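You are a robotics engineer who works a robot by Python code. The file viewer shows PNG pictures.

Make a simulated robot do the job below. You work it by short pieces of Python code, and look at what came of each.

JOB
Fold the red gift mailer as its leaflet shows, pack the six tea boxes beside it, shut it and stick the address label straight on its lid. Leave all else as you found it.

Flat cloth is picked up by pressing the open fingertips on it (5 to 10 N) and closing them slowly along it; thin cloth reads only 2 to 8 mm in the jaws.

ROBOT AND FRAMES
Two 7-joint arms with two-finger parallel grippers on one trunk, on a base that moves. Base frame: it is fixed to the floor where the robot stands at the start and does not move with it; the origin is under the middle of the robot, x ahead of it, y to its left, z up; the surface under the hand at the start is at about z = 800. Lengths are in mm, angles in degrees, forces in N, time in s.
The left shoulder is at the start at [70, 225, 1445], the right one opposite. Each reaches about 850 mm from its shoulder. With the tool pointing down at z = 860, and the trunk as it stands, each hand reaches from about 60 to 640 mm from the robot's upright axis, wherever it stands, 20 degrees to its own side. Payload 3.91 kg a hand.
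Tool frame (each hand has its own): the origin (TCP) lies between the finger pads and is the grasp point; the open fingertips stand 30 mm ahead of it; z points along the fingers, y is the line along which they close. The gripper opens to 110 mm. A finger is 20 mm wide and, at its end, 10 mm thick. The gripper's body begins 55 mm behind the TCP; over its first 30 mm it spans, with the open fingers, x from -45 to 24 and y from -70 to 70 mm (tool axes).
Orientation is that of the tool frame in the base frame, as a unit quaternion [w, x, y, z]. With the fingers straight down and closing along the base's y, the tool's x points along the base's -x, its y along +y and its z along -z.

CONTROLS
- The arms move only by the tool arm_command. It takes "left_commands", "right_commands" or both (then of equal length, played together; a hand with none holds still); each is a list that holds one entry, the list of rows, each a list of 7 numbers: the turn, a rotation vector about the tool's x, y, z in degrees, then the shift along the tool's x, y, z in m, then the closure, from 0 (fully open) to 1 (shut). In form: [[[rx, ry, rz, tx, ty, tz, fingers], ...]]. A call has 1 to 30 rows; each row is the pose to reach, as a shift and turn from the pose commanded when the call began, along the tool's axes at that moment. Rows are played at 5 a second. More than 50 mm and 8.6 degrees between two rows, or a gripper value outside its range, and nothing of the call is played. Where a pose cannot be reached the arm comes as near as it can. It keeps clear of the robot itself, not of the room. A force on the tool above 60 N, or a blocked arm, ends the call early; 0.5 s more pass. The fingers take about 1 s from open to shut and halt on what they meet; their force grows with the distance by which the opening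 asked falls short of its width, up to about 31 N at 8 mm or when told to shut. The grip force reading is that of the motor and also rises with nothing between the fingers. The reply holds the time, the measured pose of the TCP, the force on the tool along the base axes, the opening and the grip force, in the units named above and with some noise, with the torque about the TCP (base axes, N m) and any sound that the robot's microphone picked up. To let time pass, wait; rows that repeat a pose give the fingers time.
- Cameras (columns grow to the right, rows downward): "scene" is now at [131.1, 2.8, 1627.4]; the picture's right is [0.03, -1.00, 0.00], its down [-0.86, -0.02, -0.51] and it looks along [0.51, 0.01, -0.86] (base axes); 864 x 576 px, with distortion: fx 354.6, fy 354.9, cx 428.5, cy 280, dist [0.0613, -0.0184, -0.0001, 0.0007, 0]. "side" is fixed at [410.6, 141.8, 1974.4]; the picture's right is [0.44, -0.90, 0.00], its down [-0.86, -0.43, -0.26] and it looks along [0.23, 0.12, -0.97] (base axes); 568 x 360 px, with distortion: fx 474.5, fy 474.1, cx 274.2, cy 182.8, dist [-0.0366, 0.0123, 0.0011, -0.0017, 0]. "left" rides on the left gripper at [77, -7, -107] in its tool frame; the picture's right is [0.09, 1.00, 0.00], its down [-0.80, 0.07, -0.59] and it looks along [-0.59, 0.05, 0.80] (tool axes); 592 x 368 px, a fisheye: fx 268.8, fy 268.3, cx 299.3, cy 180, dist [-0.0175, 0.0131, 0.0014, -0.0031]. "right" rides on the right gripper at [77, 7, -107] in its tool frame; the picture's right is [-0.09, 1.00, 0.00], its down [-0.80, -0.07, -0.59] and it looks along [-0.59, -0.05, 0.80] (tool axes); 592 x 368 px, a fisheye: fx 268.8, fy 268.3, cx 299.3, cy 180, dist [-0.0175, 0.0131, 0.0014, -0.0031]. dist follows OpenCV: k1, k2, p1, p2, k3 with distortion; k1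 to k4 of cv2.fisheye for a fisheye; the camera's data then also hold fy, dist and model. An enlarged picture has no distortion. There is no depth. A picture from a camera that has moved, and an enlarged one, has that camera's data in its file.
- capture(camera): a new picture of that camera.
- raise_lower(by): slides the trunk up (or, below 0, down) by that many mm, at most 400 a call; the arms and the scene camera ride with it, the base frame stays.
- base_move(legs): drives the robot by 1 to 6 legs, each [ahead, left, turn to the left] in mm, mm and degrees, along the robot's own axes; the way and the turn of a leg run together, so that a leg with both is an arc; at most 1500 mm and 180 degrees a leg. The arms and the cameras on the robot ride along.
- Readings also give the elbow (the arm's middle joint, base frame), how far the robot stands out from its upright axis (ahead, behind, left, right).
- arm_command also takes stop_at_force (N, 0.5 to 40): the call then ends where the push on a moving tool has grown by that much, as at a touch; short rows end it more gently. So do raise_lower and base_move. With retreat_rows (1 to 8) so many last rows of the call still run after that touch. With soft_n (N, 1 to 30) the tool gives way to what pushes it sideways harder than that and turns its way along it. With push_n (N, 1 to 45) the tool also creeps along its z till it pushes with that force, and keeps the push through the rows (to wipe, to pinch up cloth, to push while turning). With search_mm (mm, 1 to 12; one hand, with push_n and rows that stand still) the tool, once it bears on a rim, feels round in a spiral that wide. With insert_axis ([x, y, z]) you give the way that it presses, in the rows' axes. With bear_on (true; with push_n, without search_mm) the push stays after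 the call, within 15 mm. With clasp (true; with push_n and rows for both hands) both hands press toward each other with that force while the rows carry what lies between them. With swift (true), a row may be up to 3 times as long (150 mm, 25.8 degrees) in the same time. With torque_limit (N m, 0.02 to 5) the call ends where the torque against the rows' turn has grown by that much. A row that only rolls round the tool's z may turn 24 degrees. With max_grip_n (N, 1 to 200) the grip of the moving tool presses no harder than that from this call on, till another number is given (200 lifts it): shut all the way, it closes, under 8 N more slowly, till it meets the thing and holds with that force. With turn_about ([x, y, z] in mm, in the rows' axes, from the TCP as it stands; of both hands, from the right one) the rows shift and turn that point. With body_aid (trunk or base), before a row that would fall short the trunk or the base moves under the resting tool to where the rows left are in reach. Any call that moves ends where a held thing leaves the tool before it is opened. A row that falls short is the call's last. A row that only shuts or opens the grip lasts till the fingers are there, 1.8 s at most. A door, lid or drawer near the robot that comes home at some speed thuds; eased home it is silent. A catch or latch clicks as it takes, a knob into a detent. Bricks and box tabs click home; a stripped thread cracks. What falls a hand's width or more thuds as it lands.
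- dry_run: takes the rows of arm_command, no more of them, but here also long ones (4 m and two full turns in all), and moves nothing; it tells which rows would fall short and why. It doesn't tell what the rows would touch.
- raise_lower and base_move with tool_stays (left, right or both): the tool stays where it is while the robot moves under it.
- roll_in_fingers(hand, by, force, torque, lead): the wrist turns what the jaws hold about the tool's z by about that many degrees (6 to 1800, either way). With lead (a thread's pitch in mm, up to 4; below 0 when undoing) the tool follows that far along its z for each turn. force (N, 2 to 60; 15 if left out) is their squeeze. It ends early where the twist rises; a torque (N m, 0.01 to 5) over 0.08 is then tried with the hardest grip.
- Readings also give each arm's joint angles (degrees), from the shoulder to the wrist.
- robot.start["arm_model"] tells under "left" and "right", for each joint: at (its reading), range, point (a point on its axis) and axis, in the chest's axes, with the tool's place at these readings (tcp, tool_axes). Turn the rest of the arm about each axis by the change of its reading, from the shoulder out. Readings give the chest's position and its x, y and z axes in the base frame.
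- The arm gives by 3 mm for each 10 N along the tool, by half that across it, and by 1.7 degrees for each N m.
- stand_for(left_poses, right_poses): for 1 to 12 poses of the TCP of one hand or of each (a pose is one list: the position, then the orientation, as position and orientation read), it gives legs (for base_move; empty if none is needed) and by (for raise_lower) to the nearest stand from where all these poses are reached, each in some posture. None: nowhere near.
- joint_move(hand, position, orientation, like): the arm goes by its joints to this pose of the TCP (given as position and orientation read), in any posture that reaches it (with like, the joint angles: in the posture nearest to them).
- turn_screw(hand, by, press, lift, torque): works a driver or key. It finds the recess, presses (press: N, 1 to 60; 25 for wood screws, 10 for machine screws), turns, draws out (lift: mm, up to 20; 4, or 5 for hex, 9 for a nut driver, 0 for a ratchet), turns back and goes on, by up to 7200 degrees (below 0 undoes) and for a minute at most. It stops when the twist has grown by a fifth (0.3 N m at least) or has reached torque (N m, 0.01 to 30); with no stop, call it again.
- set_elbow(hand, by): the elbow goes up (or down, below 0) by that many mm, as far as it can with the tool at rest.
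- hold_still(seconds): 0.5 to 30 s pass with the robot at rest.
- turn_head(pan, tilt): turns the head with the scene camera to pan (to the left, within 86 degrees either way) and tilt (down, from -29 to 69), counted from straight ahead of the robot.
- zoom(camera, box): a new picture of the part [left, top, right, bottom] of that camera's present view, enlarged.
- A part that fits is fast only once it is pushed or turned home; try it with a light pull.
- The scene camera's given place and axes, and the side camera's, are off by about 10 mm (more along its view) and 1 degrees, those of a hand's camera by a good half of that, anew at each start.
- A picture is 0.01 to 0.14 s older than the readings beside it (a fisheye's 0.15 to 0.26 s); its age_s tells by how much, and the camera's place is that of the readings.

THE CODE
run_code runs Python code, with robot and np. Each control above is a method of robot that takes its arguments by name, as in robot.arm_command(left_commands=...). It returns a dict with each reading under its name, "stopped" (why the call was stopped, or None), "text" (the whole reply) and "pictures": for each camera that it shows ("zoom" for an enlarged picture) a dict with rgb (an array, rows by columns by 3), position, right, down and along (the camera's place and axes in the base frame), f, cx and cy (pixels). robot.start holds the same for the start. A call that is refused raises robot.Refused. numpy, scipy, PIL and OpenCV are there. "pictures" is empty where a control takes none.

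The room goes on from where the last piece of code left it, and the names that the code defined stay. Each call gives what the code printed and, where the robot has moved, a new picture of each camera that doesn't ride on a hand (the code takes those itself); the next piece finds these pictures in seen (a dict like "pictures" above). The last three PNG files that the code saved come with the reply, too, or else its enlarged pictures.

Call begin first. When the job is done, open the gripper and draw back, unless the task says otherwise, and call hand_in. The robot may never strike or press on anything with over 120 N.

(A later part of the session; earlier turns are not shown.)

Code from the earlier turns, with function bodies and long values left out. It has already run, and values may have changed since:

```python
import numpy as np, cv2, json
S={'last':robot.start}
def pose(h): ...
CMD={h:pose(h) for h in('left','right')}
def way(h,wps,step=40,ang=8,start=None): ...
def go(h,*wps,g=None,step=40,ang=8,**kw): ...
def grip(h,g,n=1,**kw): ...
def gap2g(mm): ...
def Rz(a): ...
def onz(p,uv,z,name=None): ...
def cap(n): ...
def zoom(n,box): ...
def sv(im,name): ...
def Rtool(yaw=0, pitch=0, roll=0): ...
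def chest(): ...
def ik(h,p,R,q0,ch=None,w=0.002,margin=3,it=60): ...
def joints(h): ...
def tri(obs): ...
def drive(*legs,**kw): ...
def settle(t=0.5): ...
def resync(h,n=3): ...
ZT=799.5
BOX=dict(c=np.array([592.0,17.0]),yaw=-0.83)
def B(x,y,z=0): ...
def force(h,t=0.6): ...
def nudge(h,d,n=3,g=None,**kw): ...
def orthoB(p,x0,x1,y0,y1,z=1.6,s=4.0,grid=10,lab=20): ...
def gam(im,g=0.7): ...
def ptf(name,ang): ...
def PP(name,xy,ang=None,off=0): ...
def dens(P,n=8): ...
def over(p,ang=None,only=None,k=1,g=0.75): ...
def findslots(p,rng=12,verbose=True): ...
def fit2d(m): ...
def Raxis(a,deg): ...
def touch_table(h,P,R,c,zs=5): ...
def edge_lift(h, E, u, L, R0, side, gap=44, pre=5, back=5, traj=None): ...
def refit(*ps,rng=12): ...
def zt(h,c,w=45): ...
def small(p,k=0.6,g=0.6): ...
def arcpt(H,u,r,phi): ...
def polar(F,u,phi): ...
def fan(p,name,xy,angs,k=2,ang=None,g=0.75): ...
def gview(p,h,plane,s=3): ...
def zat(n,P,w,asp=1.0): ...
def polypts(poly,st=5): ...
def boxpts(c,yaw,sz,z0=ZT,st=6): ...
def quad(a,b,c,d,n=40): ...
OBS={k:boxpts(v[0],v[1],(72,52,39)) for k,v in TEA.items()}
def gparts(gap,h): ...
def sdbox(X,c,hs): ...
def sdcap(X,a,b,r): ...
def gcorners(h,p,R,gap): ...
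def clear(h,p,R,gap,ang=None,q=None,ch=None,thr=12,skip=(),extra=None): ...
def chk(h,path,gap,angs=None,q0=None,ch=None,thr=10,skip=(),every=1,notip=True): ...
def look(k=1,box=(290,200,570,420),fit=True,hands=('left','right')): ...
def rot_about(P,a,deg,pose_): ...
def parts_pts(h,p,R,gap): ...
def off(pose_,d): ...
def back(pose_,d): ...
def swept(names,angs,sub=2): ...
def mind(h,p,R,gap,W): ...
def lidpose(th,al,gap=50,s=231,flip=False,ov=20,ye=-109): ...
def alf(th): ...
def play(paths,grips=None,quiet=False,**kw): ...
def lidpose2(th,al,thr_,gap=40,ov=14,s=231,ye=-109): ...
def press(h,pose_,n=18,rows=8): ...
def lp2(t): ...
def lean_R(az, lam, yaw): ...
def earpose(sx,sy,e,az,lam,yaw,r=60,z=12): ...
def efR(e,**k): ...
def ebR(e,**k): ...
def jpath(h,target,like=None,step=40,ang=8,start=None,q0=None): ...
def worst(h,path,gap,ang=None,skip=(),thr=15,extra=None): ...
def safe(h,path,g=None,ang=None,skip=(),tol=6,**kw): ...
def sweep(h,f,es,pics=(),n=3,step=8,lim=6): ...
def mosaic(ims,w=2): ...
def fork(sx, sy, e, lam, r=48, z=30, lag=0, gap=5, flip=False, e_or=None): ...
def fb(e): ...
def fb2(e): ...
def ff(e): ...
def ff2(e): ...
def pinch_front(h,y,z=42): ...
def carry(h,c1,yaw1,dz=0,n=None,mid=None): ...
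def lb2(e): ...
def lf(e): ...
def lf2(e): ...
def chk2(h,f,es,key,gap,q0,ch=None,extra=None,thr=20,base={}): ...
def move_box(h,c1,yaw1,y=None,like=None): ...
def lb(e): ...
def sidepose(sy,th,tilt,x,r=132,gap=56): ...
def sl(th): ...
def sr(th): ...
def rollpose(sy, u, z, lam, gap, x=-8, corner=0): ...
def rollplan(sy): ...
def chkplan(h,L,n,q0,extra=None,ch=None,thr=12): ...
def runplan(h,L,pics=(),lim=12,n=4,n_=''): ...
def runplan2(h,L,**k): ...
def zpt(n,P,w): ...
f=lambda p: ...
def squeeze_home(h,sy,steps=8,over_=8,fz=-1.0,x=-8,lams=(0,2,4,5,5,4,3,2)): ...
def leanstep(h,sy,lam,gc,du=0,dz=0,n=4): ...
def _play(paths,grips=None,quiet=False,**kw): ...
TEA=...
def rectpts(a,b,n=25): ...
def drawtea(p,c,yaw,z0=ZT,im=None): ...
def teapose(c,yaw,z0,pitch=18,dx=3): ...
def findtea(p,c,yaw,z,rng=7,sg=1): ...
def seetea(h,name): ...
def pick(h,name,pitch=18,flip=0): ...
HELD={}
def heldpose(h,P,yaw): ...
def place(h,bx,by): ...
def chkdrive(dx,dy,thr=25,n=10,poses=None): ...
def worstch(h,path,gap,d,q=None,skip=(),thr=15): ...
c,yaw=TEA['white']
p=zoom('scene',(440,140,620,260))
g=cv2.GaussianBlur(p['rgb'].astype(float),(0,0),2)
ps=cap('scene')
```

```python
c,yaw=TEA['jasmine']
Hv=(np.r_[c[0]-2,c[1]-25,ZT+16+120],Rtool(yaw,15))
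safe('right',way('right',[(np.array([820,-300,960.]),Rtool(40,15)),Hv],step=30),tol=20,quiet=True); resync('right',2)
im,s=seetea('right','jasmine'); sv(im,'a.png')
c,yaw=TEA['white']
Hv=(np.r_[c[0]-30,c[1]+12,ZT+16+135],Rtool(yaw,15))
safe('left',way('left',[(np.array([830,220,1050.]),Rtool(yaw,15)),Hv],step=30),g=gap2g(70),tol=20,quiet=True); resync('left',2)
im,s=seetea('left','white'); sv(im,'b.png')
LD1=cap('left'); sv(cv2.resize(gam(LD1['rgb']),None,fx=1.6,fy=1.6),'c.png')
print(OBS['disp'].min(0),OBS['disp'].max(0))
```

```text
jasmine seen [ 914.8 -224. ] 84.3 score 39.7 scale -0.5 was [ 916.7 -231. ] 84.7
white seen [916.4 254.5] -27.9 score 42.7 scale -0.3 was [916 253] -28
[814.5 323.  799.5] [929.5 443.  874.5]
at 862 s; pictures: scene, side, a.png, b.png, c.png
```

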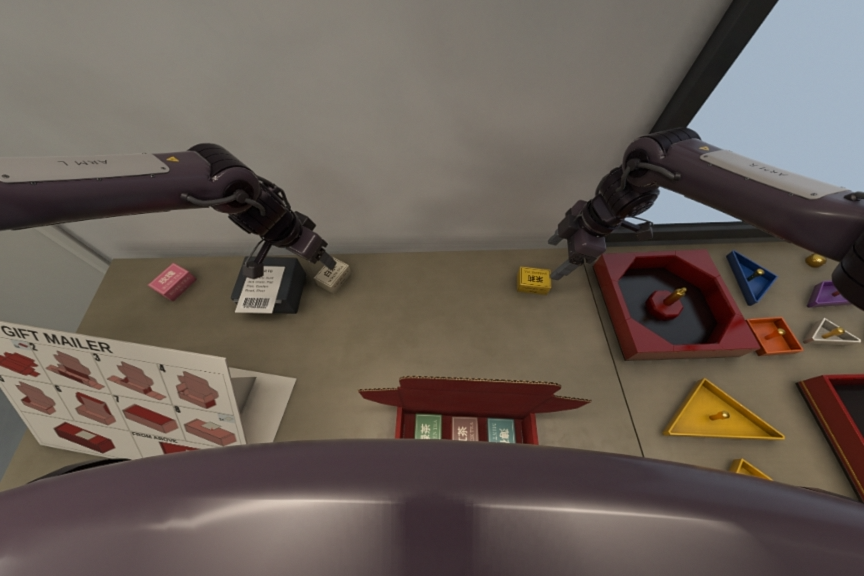

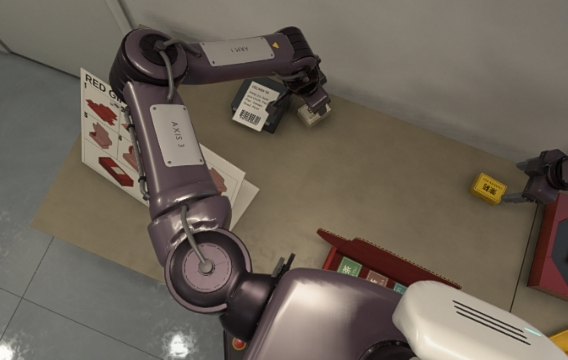

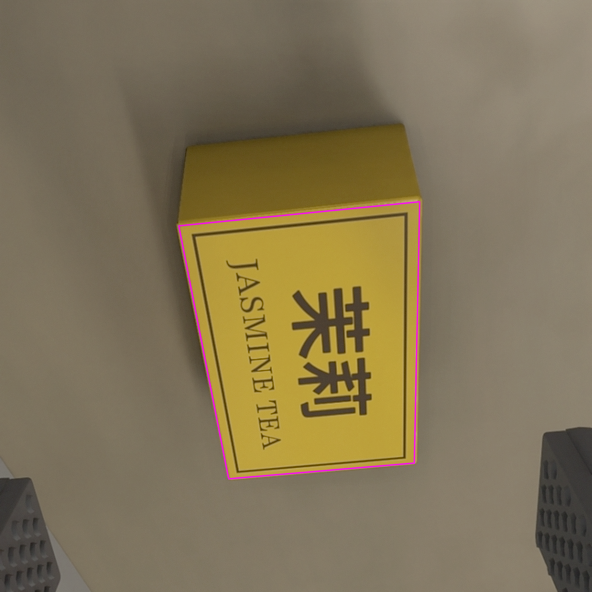

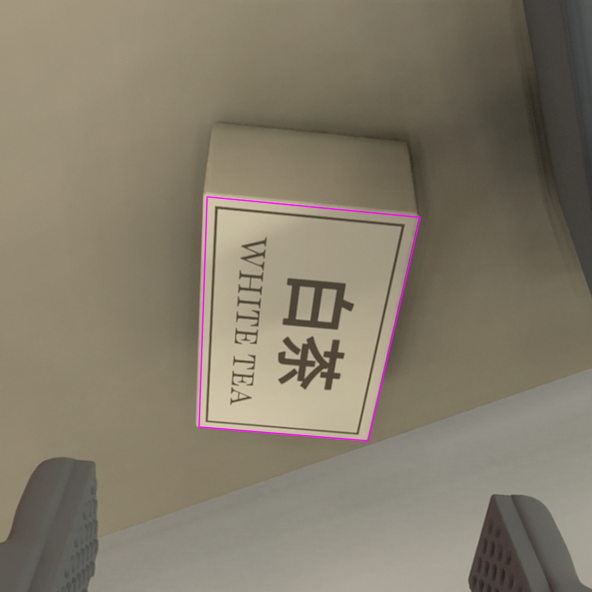

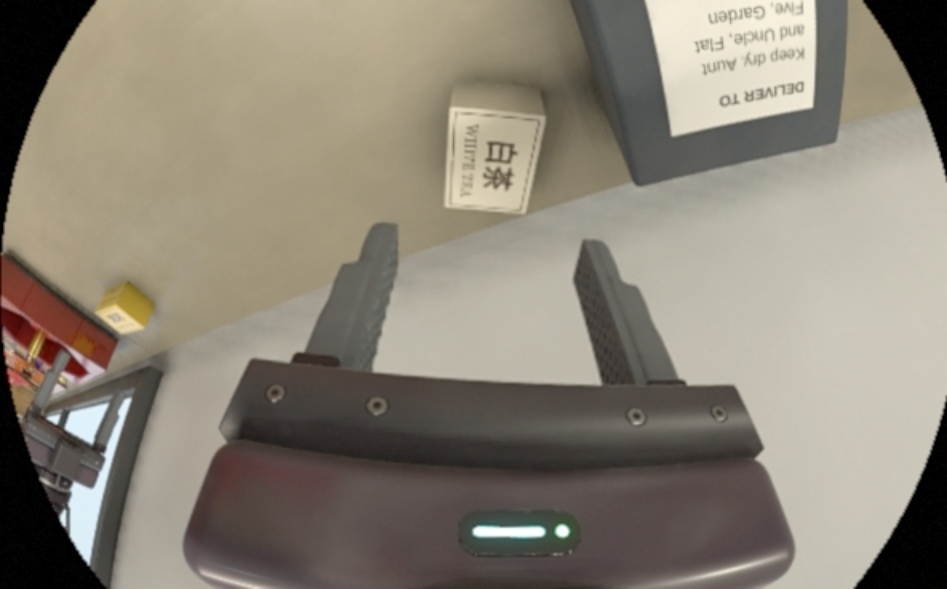

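```python
im=pick('right','jasmine')
go('right',off(CMD['right'],[-5,-5,80]),step=20,quiet=True)
ZD1=zoom('scene',(220,240,340,320)); sv(gam(ZD1['rgb']),'a.png')
ZD2=zoom('left',(340,0,560,135)); sv(gam(ZD2['rgb']),'b.png')
```

```text
jasmine seen [ 914.2 -225.4] 84.5 score 36.4 scale -0.6 was [ 914.8 -224. ] 84.3
t=868.9 | R p=[913.9, -232.1, 838.7] F=[0.2, -0.5, 0.6] gap=49.3 gf=7.5
at 872 s; pictures: scene, side, a.png, b.png
```

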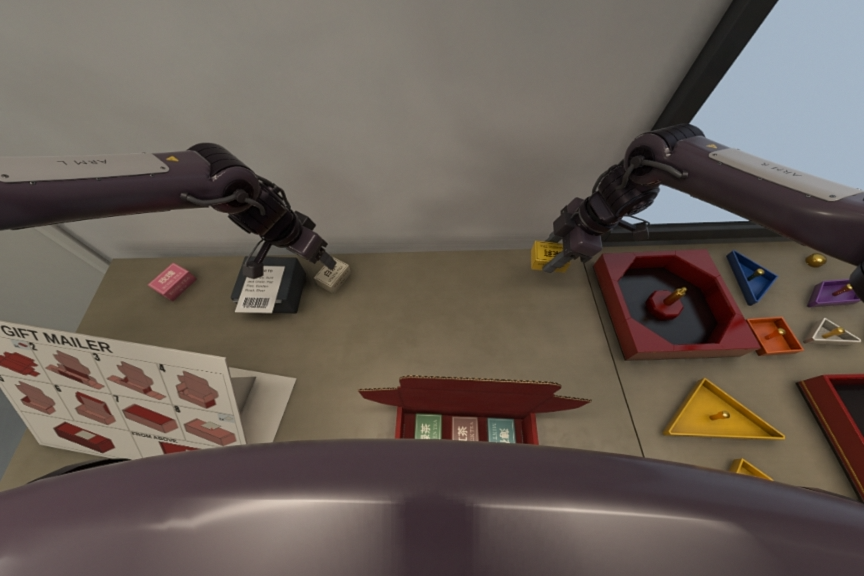

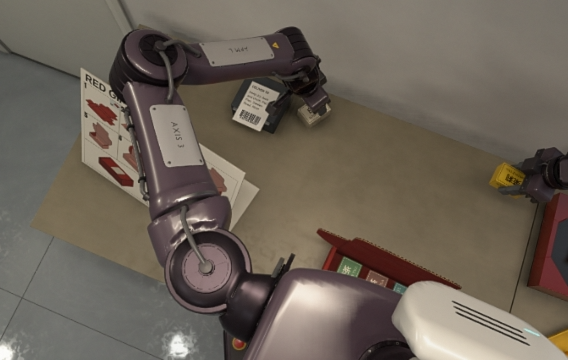

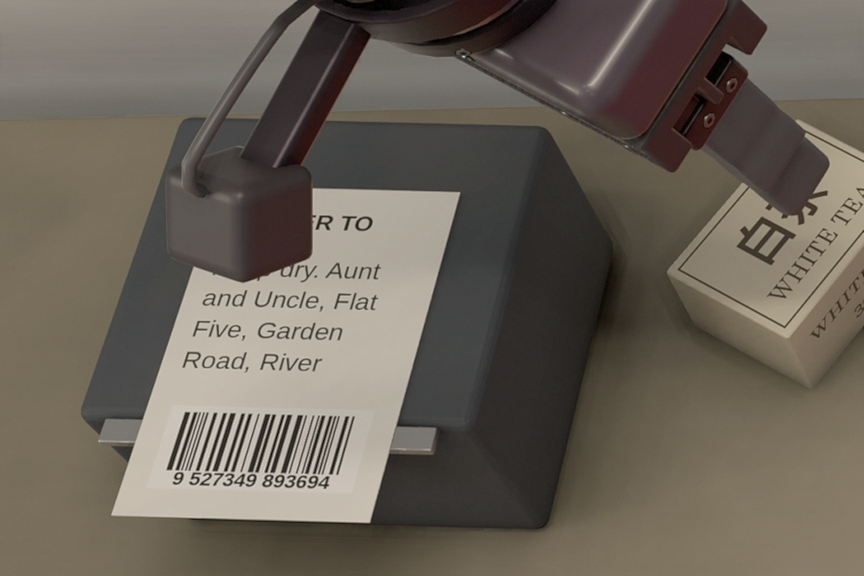

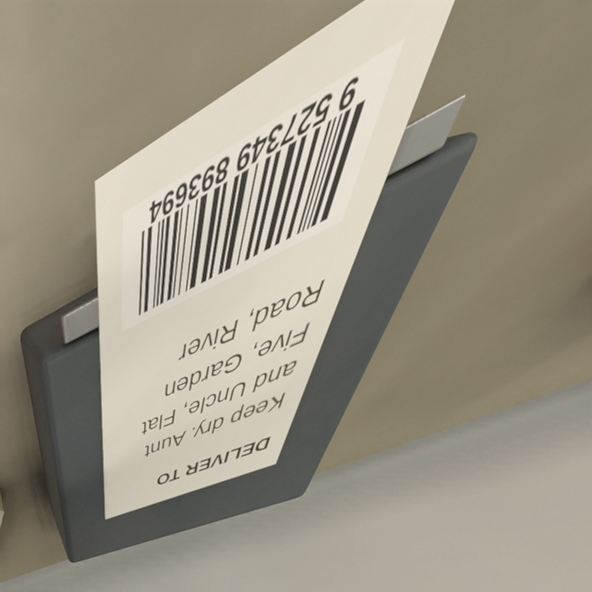

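```python
for n,a,b in [('lab FR',(371,523),(95,181)),('lab BR',(460,192),(105,519)),('top BR',(546,126),(72,562)),('top FR',(470,428),(37,340)),('top FL',(82,416),(476,135)),('top BL',(187,119),(301,496)),('bar R',(433,449),(62,316)),('bar L',(98,441),(465,95))]:
    print(n,tri([(ZD1,a),(ZD2,b)]))
print(onz(ZD1,(547,528),ZT),onz(ZD1,(612,260),ZT))
```

```text
lab FR (array([784.7, 347. , 872.9]), array([0.7, 0.7]))
lab BR (array([901.6, 348.6, 870. ]), array([0.1, 0.1]))
top BR (array([929.6, 328.4, 866.5]), array([0.2, 0.2]))
top FR (array([812.1, 323.5, 878.6]), array([2.6, 2.6]))
top FL (array([817.1, 441.8, 873.2]), array([0., 0.]))
top BL (array([923.5, 441.5, 873.9]), array([0.7, 0.7]))
bar R (array([809.1, 334.7, 872.6]), array([1., 1.]))
bar L (array([808. , 433.3, 875. ]), array([0., 0.]))
[[818.1 325.3 799.5]] [[919.4 325.  799.5]]
at 872 s; pictures: none, as the robot has not moved
```

```python
def pick(h,name,pitch=18,flip=0,dz=0,gap=72,tol=4):
    im,s=seetea(h,name); assert s>8
    c,yaw=TEA[name]; P=teapose(c,yaw+flip,ZT+dz,pitch)
    safe(h,way(h,[off(P,[0,0,50])],step=25),g=gap2g(gap),quiet=True); resync(h,2)
    safe(h,way(h,[off(P,[0,0,50]),P],step=12),skip=(name,),tol=tol,quiet=True,stop_at_force=6)
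    assert not S['last']['stopped'],S['last']['stopped']
    r=grip(h,1.0,5,max_grip_n=10); assert 44<r[h+'_finger_gap']<53
    settle(); p,R=pose(h); T=Rz(yaw+flip); cc=np.r_[c,ZT]; loc=R.T@(cc-p); loc[1]=0
    HELD[h]=(name,loc,R.T@T); OBS.pop(name,None)
    go(h,off(CMD[h],[0,0,30]),step=10,quiet=True); return im
c,yaw=TEA['white']
for pitch,dz in((18,0),(10,4),(12,5)):
    P=teapose(c,yaw,ZT+dz,pitch); print(pitch,dz,clear('left',*P,64,thr=20,skip=('white',)))
im=pick('left','white',pitch=10,dz=4,gap=64,tol=8)
go('left',off(CMD['left'],[0,-15,30]),off(CMD['left'],[-10,-30,90]),step=20,quiet=True)
p=cap('left'); sv(gam(p['rgb']),'a.png')
```

```text
18 0 [(7.9, 'tip+', 'table'), (7.9, 'tip-', 'table'), (9.4, 'body', 'disp'), (9.7, 'car+', 'disp'), (13.1, 'fing+', 'disp')]
10 4 [(13.3, 'tip+', 'table'), (13.3, 'tip-', 'table'), (18.2, 'fing+', 'disp'), (18.7, 'car+', 'disp'), (19.6, 'body', 'disp')]
12 5 [(13.9, 'tip+', 'table'), (13.9, 'tip-', 'table'), (17.1, 'fing+', 'disp'), (18.2, 'car+', 'disp'), (19.2, 'body', 'disp')]
white seen [915.8 253.3] -27.9 score 42.7 scale -0.2 was [916.4 254.5] -27.9
t=879.6 | L p=[913.7, 255.6, 844.1] F=[-0.3, -0.4, 0.4] gap=49.1 gf=7.8
at 883 s; pictures: scene, side, a.png
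```

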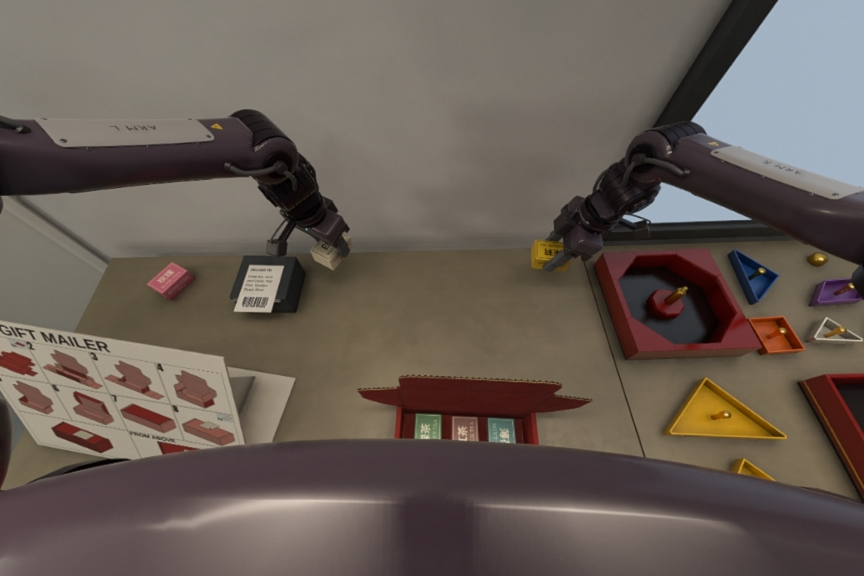

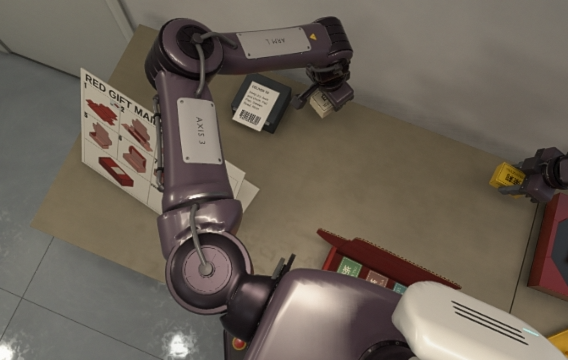

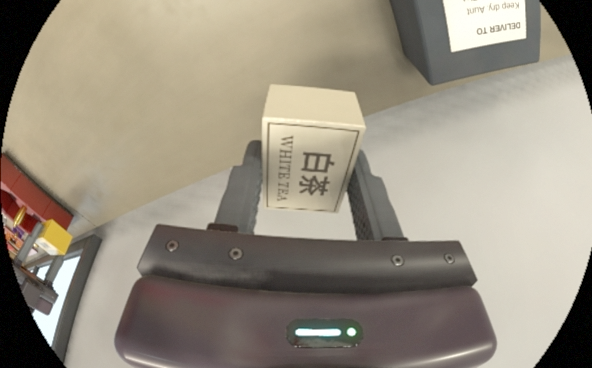

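```python
safe('left',way('left',[(np.array([850,200,1070.]),Rtool(-15,10)),(np.array([720,190,1080.]),Rtool(-5,10))],step=30),tol=20,quiet=True)
safe('right',way('right',[(np.array([820,-300,960.]),Rtool(40,18)),(np.array([735,-330,955.]),Rtool(0,18))],step=30),tol=20,quiet=True); settle()
w=chkdrive(-265,0); print(w); assert not w
drive([-265,0,0]); resync('right',2); resync('left',2)
safe('right',way('right',[(np.array([470,-140,950.]),Rtool(0,18))],step=35),quiet=True); settle()
p=look(fit=False,box=(290,210,570,430),hands=('right',))
print(joints('left'),joints('right'))
```

```text
{}
t=891.5 | L p=[450.8, 189.8, 1080.7] F=[0.3, 0.0, -0.8] gap=49.1 gf=7.8 | R p=[468.5, -329.8, 954.5] F=[0.6, -0.3, 0.6] gap=49.3 gf=7.5
[78.7, 0.2, 0.1]
[ 103.6   55.6 -111.9  132.9  -73.7  -11.3  160.1] [ 53.   46.2 -83.4 115.8 -70.9 -47.5 149.1]
at 896 s; pictures: scene, side, a.png, b.png
```

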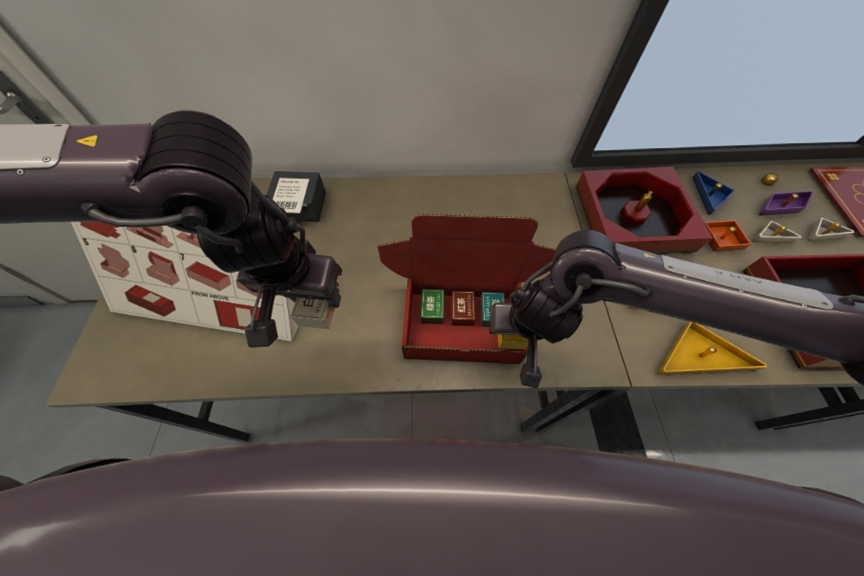

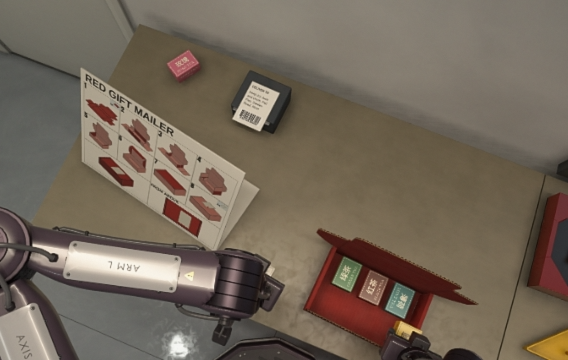

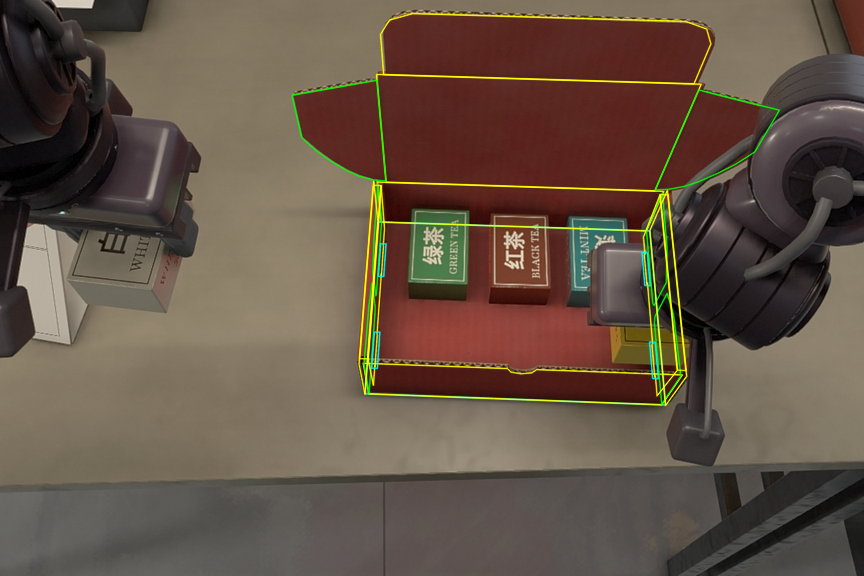

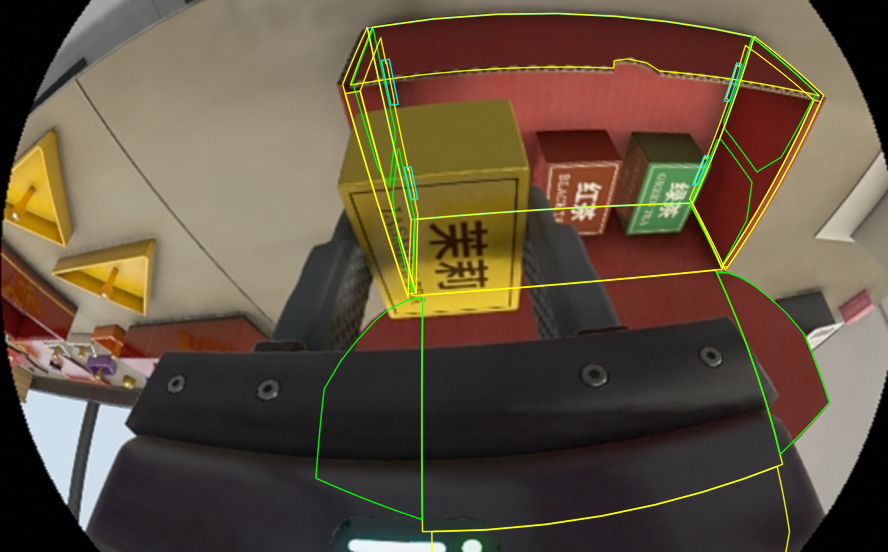

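```python
def toB(c): return Rz(-BOX['yaw'])[:2,:2]@(np.array(c)-np.array(BOX['c']))
for n in('green','black'):
    c,yaw=TEA[n]; pz=zpt('scene',np.r_[c,ZT+34.7],75); c2,y2,s,k=findtea(pz,c,yaw,ZT+34.7,sg=1); print(n,'scene',toB(c2),y2,s)
    pz=zpt('right',np.r_[c,ZT+34.7],75); c2,y2,s,k=findtea(pz,c,yaw,ZT+34.7,sg=1); print(n,'right',toB(c2),y2,s)
def place(h,bx,by,a=-3):
    name=HELD[h][0]; P=heldpose(h,B(bx,by,2.7),BOX['yaw'])
    safe(h,way(h,[off(P,[a,0,95])],step=25),quiet=True); resync(h,2)
    safe(h,way(h,[off(P,[a,0,95]),off(P,[a,0,36]),off(P,[a/2,0,20]),off(P,[0,0,4])],step=12),tol=3,quiet=True,skip=[k for k in OBS if k.startswith('in_')],stop_at_force=5)
    assert not S['last']['stopped'],S['last']['stopped']
    F0=force(h)
    for i in range(9):
        F=nudge(h,[0,0,-0.8],n=2)-F0
        if F[2]>1.5: break
    print('down',i,F,(pose(h)[0]-P[0]))
    grip(h,gap2g(56),4,quiet=True)
    go(h,off(CMD[h],[-3,0,40]),off(CMD[h],[-8,0,100]),step=15,quiet=True)
    OBS['in_'+name]=boxpts(B(bx,by)[:2],BOX['yaw'],(70,50,32),ZT+2.7); TEA[name]=(tuple(B(bx,by)[:2]),BOX['yaw']); HELD.pop(h)
place('right',-32.5,-68)
p=cap('right'); sv(over(p,k=1.5),'b.png')
```

```text
green scene [41.7 65.2] -0.3439921513855966 16.638874053955078
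green right [42.6 70.1] -0.5404204133231093 35.29415512084961
black scene [40.1 -4. ] 0.29246393768011864 22.795087814331055
black right [41.1 -0.8] 0.1668753873151324 40.9461555480957
down 5 [ 0.  -1.9  1.6] [ 0.4 -1.1  1. ]
at 909 s; pictures: scene, side, b.png
```

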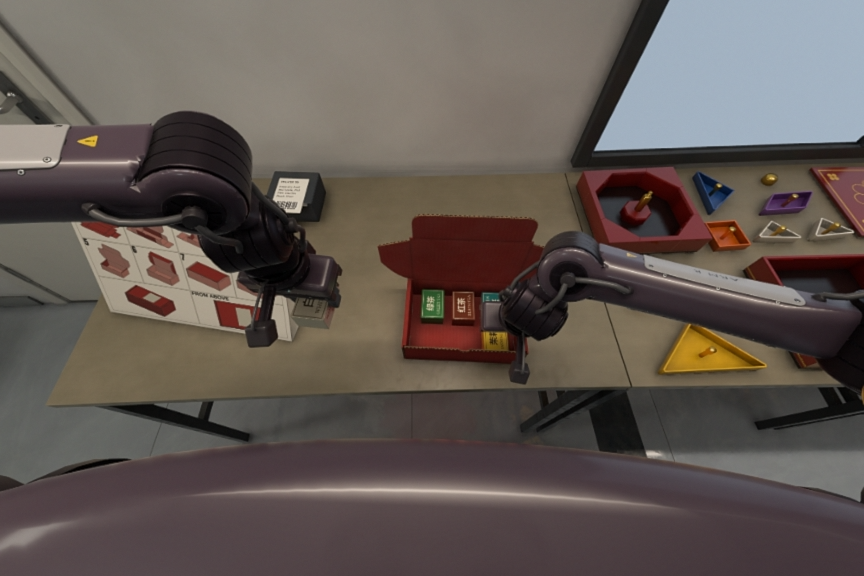

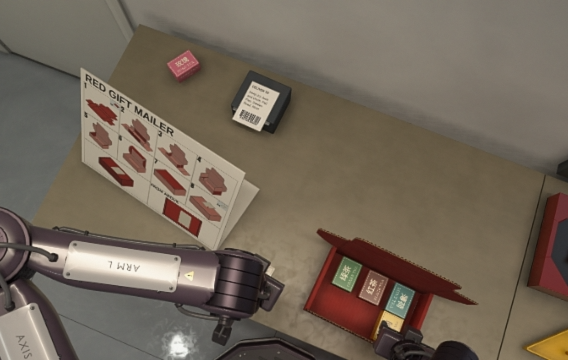

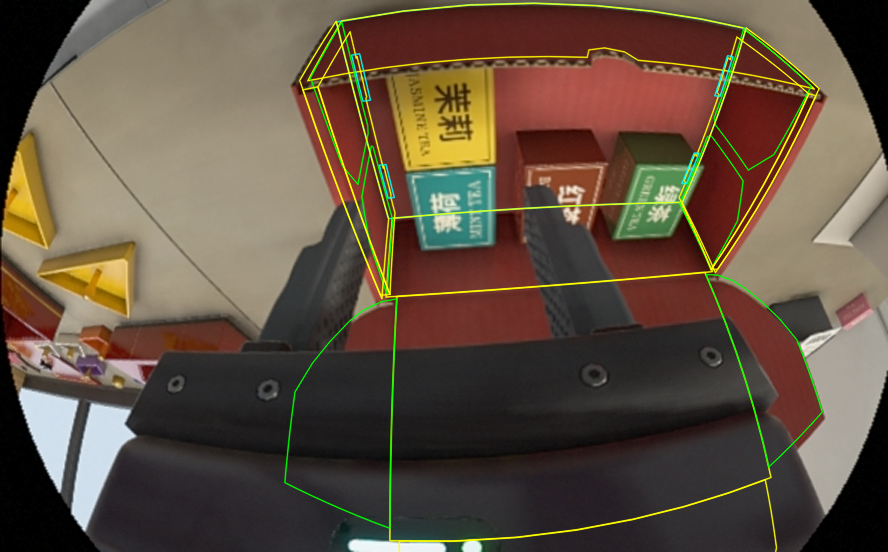

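```python
safe('right',way('right',[(np.array([470,-150,990.]),Rtool(0,15)),(np.array([440,-320,1020.]),Rtool(10,15))],step=35),quiet=True)
safe('left',way('left',[(np.array([470,60,1000.]),Rtool(-3,10)),(np.array([475,-50,965.]),Rtool(0,10))],step=35),quiet=True); settle()
print(joints('left'))
p=cap('left'); sv(over(p,k=1.5),'a.png')
place('left',-32,0)
p=cap('left'); sv(over(p,k=1.5),'b.png')
```

```text
Traceback (most recent call last):
  File "code109", line 2, in <module>
    safe('left',way('left',[(np.array([470,60,1000.]),Rtool(-3,10)),(np.array([475,-50,965.]),Rtool(0,10))],step=35),quiet=True); settle()
    ~~~~^^^^^^^^^^^^^^^^^^^^^^^^^^^^^^^^^^^^^^^^^^^^^^^^^^^^^^^^^^^^^^^^^^^^^^^^^^^^^^^^^^^^^^^^^^^^^^^^^^^^^^^^^^^^^^^^^^^^^^^^
  File "code48", line 24, in safe
    if w or e>6: raise Exception('unsafe %s ik %.0f'%(w[:6],e))
                 ^^^^^^^^^^^^^^^^^^^^^^^^^^^^^^^^^^^^^^^^^^^^^^
Exception: unsafe [] ik 7
at 912 s; pictures: scene, side
```

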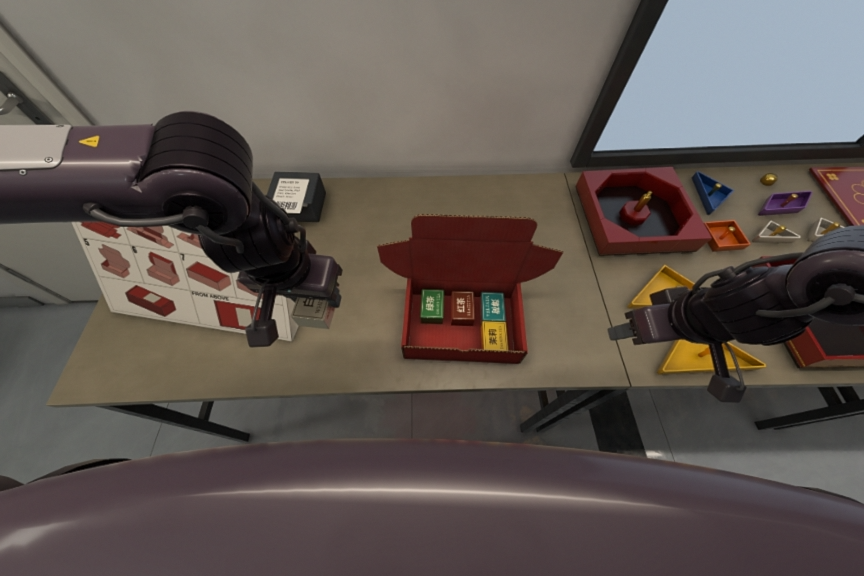

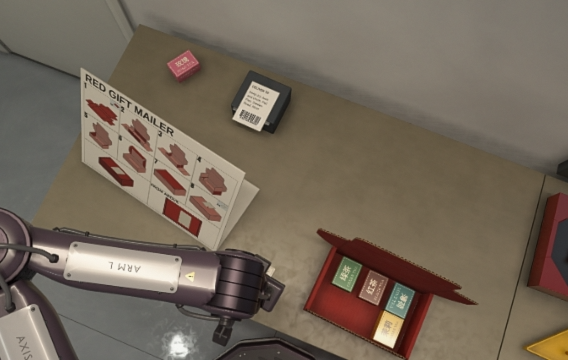

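```python
P=heldpose('left',B(-32,0,2.7),BOX['yaw'])
for like in([63,30,-105,85,-55,-15,135],[50,40,-80,100,-70,-45,140],[40,30,-70,100,-70,-55,140]):
    for T in(off(P,[-3,0,110]),P):
        q,e=ik('left',*T,like); print(q.round(),round(e,1),clear('left',*T,50,q=q,thr=15))
pa=way('left',[(np.array([470,60,1000.]),Rtool(-3,10)),(np.array([475,-50,965.]),Rtool(0,10))],step=35)
q=joints('left')
for T in pa:
    q,e=ik('left',*T,q); print(T[0],q.round(),round(e,1))
```

```text
[ 70.   5. -96.  85. -78. -29. 169.] 0.0 []
[  60.    1. -104.   69.  -61.  -32.  154.] 0.1 [(8.0, 'tip-', 'in_jasmine'), (11.3, 'fing-', 'in_jasmine')]
[ 69.   5. -96.  85. -79. -30. 168.] 0.0 []
[ 48.   4. -85.  68. -64. -47. 140.] 0.0 [(8.0, 'tip-', 'in_jasmine'), (11.3, 'fing-', 'in_jasmine')]
[ 67.   5. -93.  85. -80. -32. 167.] 0.1 []
[ 42.   5. -77.  68. -64. -54. 132.] 0.1 [(8.0, 'tip-', 'in_jasmine'), (11.3, 'fing-', 'in_jasmine')]
[ 455.7  164.5 1064.6] [ 101.   49. -112.  129.  -72.  -13.  163.] 0.0
[ 459.3  138.4 1048.5] [  98.   42. -112.  125.  -70.  -15.  167.] 0.0
[ 462.8  112.2 1032.3] [  94.   36. -111.  121.  -70.  -17.  169.] 0.2
[ 466.4   86.1 1016.1] [  84.   32. -103.  116.  -76.  -22.  169.] 0.0
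[ 470.   60. 1000.] [ 78.  27. -99. 111. -78. -25. 169.] 0.1
[471.2  32.5 991.2] [ 73.  23. -95. 106. -81. -28. 169.] 2.1
[472.5   5.  982.5] [ 71.  17. -94. 100. -81. -29. 169.] 5.2
[473.8 -22.5 973.8] [ 69.  12. -93.  95. -81. -31. 169.] 6.6
[475. -50. 965.] [ 67.   7. -93.  88. -81. -32. 169.] 6.1
at 912 s; pictures: none, as the robot has not moved
```

```python
safe('left',way('left',[(np.array([475,90,965.]),Rtool(-12,10)),(np.array([487,-50,948.]),Rtool(-5,10))],step=35),quiet=True); settle()
print(joints('left'))
p=cap('left'); sv(over(p,k=1.5),'a.png')
place('left',-32,0)
p=cap('left'); sv(over(p,k=1.5),'b.png')
```

```text
[  81.     2.9 -110.6   90.2  -67.4  -19.4  171.7]
down 6 [-0.2 -0.1  2.8] [ 0.2 -0.4 -0.4]
at 929 s; pictures: scene, side, a.png, b.png
```

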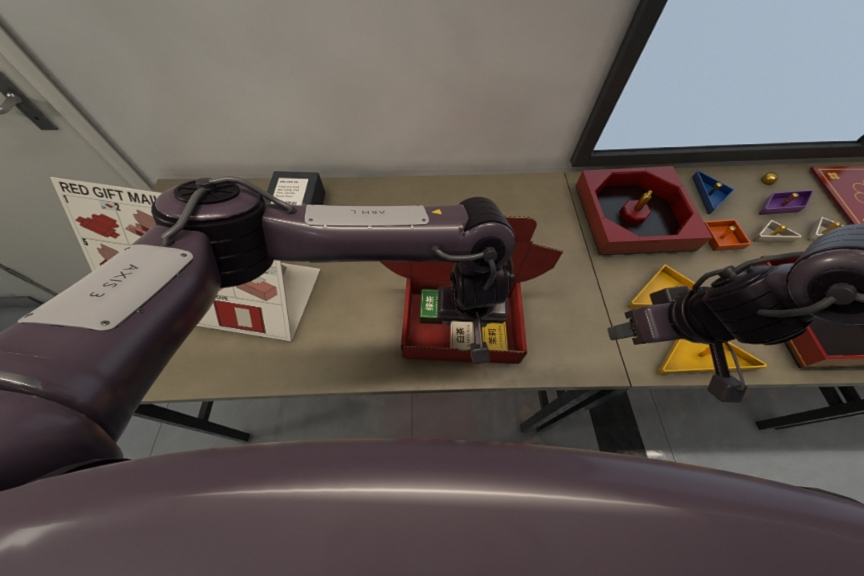

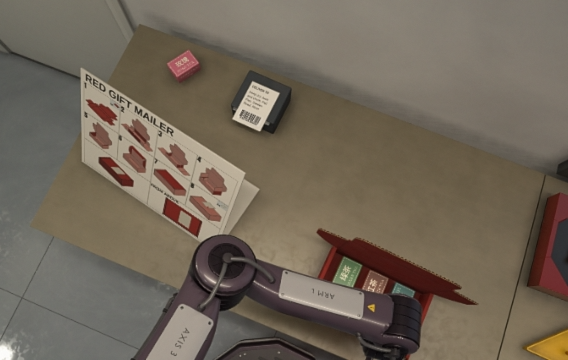

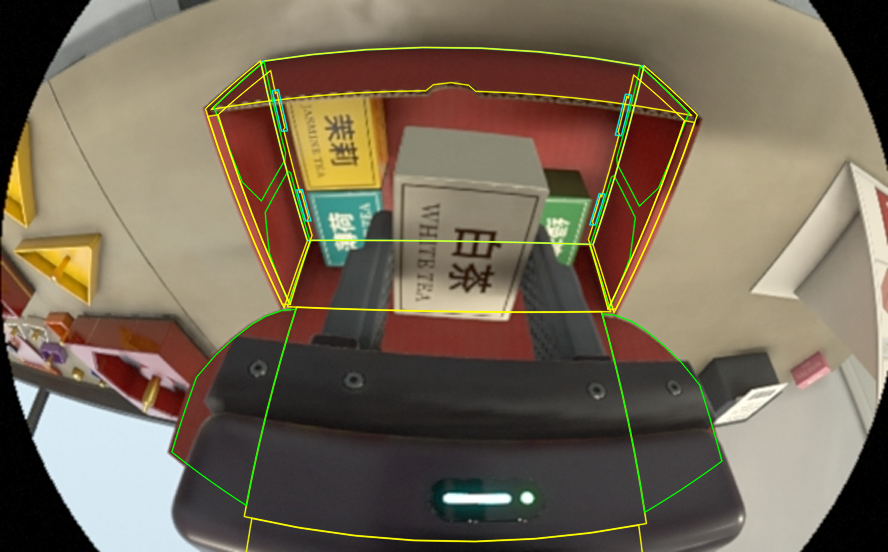

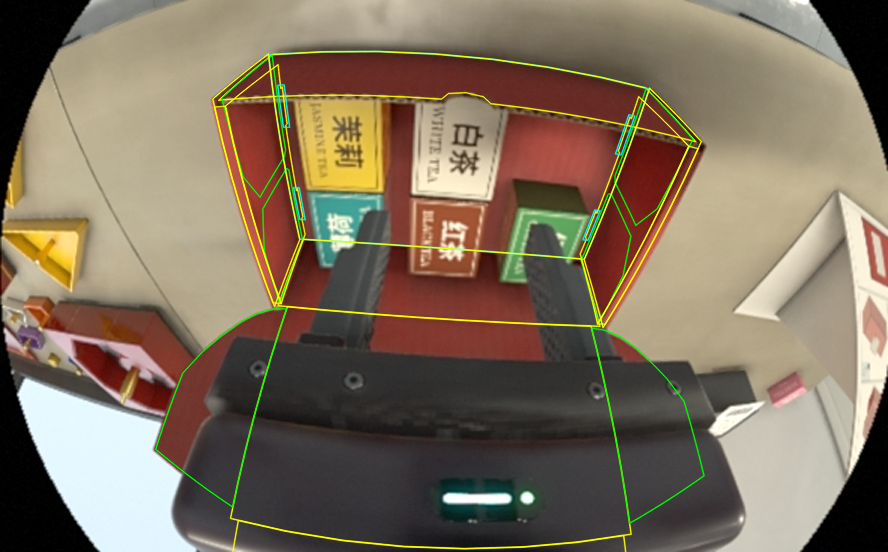

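```python
safe('left',way('left',[(np.array([480,60,975.]),Rtool(-12,10)),(np.array([455,190,1080.]),Rtool(-15,10))],step=35),quiet=True); settle()
print(joints('left'),joints('right'))
c0,A0=chest(); c,yaw=TEA['rose']
Hv=(np.r_[c[0]-22,c[1]+12,ZT+16+125],Rtool(yaw,12)); P=teapose(c,yaw,ZT+3,10)
for X in(300,345):
  for Y in(200,270,340):
    for Z in(0,-60,60):
        d=np.array([X-78.7,Y,Z]); 
        pa=way('left',[Hv,P],start=(np.array([850,560,1100.]),Rtool(yaw,12)),step=30)
        w,e,q=worstch('left',pa,72,d,q=np.array([70,35,-110,70,-40,-10,110.]),skip=('rose',),thr=70)
        print(X,Y,Z,[a for a in w if a[2]!='table'][:3],e,q)
```

```text
[  97.    58.  -104.7  130.9  -75.3  -10.9  146.4] [ 46.   89.2 -68.3 129.4 -58.4 -20.9 113.6]
300 200 0 [(53.4, 'cam', 'leaflet')] 0.1 [  67.   31. -119.   28.  -39.   26.   77.]
300 200 -60 [(53.4, 'cam', 'leaflet')] 0.0 [  76.   41. -115.   46.  -47.   18.   76.]
300 200 60 [(34.2, 'fore', 'leaflet'), (53.4, 'cam', 'leaflet'), (65.4, 'j5', 'leaflet')] 77.8 [  50.   17. -144.    5.  -12.   47.  106.]
300 270 0 [(53.4, 'cam', 'leaflet')] 0.1 [  69.   33. -116.   42.  -41.   15.   83.]
300 270 -60 [(53.4, 'cam', 'leaflet')] 0.0 [  77.   40. -114.   56.  -48.   10.   83.]
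300 270 60 [(53.4, 'cam', 'leaflet')] 0.2 [  57.   16. -124.   12.  -33.   30.   85.]
300 340 0 [(53.4, 'cam', 'leaflet')] 0.2 [  70.   30. -114.   49.  -43.    8.   89.]
300 340 -60 [(53.4, 'cam', 'leaflet')] 0.0 [  77.   36. -112.   61.  -49.    4.   90.]
300 340 60 [(53.4, 'cam', 'leaflet')] 0.1 [  61.   18. -117.   27.  -37.   16.   87.]
345 200 0 [(53.4, 'cam', 'leaflet')] 0.0 [  70.   45. -117.   51.  -37.   15.   79.]
345 200 -60 [(53.4, 'cam', 'leaflet')] 0.1 [  78.   52. -115.   62.  -45.   11.   78.]
345 200 60 [(53.4, 'cam', 'leaflet')] 0.2 [  60.   33. -119.   31.  -31.   22.   80.]
345 270 0 [(53.4, 'cam', 'leaflet')] 0.0 [  71.   43. -116.   60.  -39.    7.   85.]
345 270 -60 [(53.4, 'cam', 'leaflet')] 0.0 [  78.   49. -114.   70.  -46.    4.   86.]
345 270 60 [(53.4, 'cam', 'leaflet')] 0.3 [  62.   34. -117.   44.  -33.   12.   85.]
345 340 0 [(53.4, 'cam', 'leaflet')] 0.0 [  70.   38. -114.   65.  -41.    0.   92.]
345 340 -60 [(53.4, 'cam', 'leaflet')] 0.0 [  77.   44. -112.   75.  -48.   -2.   93.]
345 340 60 [(53.4, 'cam', 'leaflet')] 0.1 [  63.   30. -116.   50.  -35.    5.   90.]
at 932 s; pictures: scene, side
```

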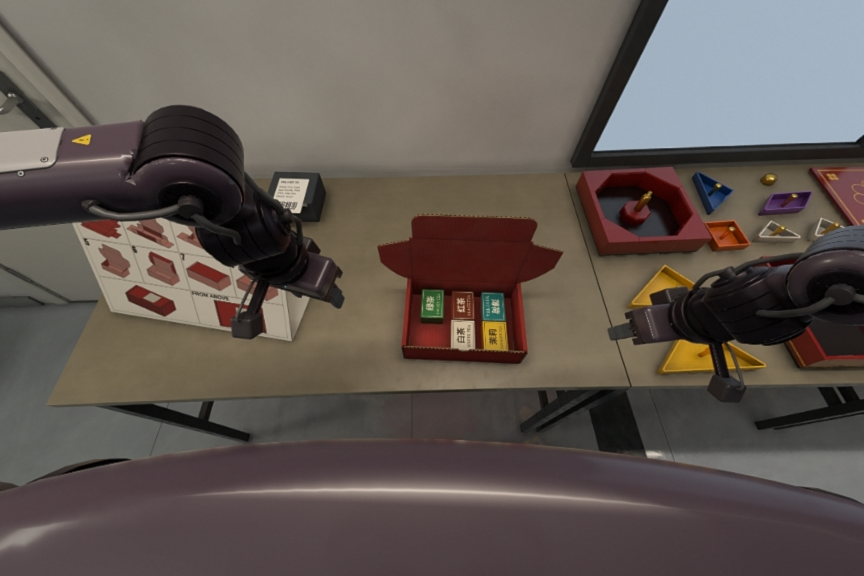

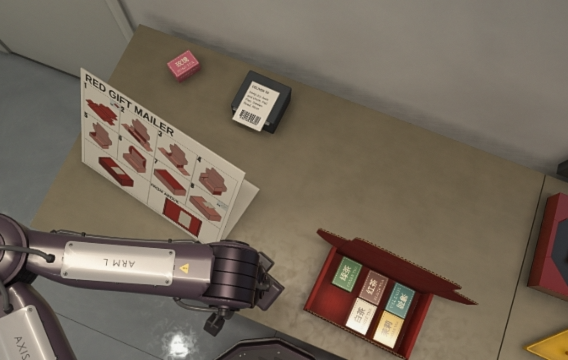

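```python
safe('right',way('right',[(np.array([430,-520,1070.]),Rtool(10,10))],step=35),quiet=True); settle()
w=chkdrive(265,0,thr=30); print(w); assert not w
drive([265,0,0]); resync('right',2); resync('left',2)
safe('left',way('left',[(np.array([860,230,1090.]),Rtool(-25,10))],step=35),g=gap2g(76),tol=25,quiet=True); settle()
w=chkdrive(0,220,thr=45); print(w); assert not w
drive([0,220,0]); resync('right',2); resync('left',2)
```

```text
{}
t=937.5 | L p=[719.6, 190.6, 1081.2] F=[-0.3, 0.4, 0.5] gap=55.8 gf=0.1 | R p=[693.4, -521.4, 1072.6] F=[-0.4, 0.0, 1.0] gap=56.2 gf=0.0
[344.3, -1.6, 0.2]
{}
t=943.8 | L p=[860.2, 447.1, 1092.5] F=[0.1, 0.8, 0.2] gap=76.3 gf=0.1 | R p=[694.5, -301.7, 1072.3] F=[0.0, -0.1, -0.1] gap=56.2 gf=0.0
[345.6, 220.9, 0.2]
at 946 s; pictures: scene, side
```

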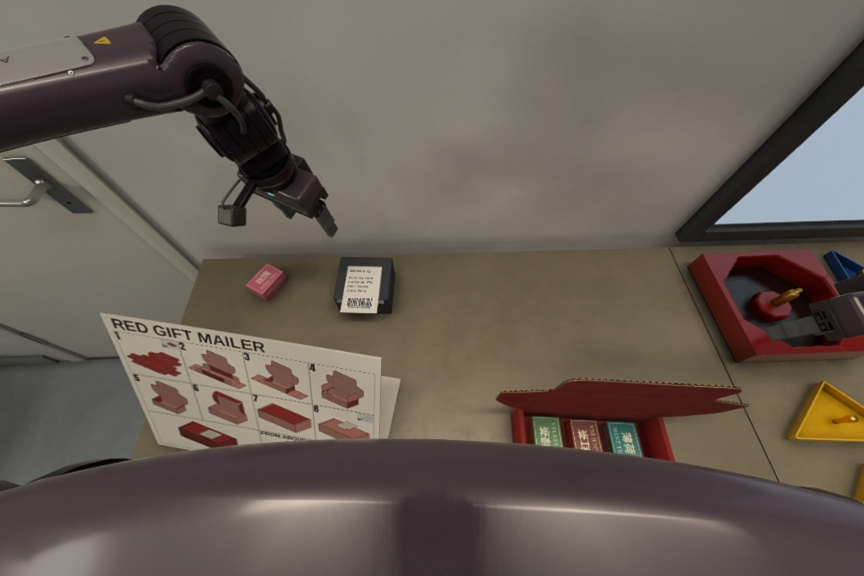

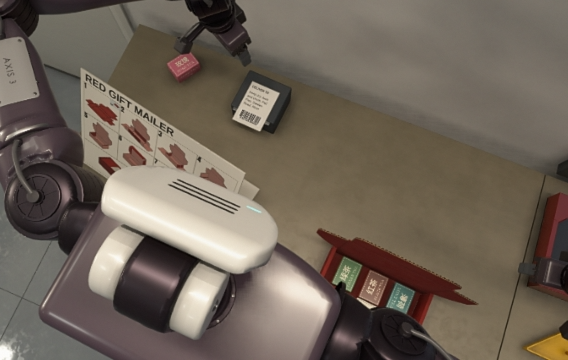

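```python
ZD3=zoom('scene',(315,250,420,320)); sv(gam(ZD3['rgb']),'a.png')
pz=zoom('scene',(300,400,380,453)); sv(gam(pz['rgb']),'b.png')
ZD4=zpt('left',np.array([850,385,872.]),110)
c,yaw=TEA['rose']
Hv=(np.r_[c[0]-22,c[1]+12,ZT+16+125],Rtool(yaw,12))
safe('left',way('left',[(np.array([865,620,1060.]),Rtool(yaw,12)),Hv],step=30),tol=25,quiet=True); resync('left',2)
im,s=seetea('left','rose'); sv(np.hstack([im,gam(ZD4['rgb'])]),'c.png'); print(joints('left'))
```

```text
rose seen [884.8 622.7] -27.7 score 30.3 scale 0.2 was [885.6 624.2] -28
[  80.3   62.  -111.1   76.5  -48.1    4.5   78.6]
at 950 s; pictures: scene, side, a.png, b.png, c.png
```

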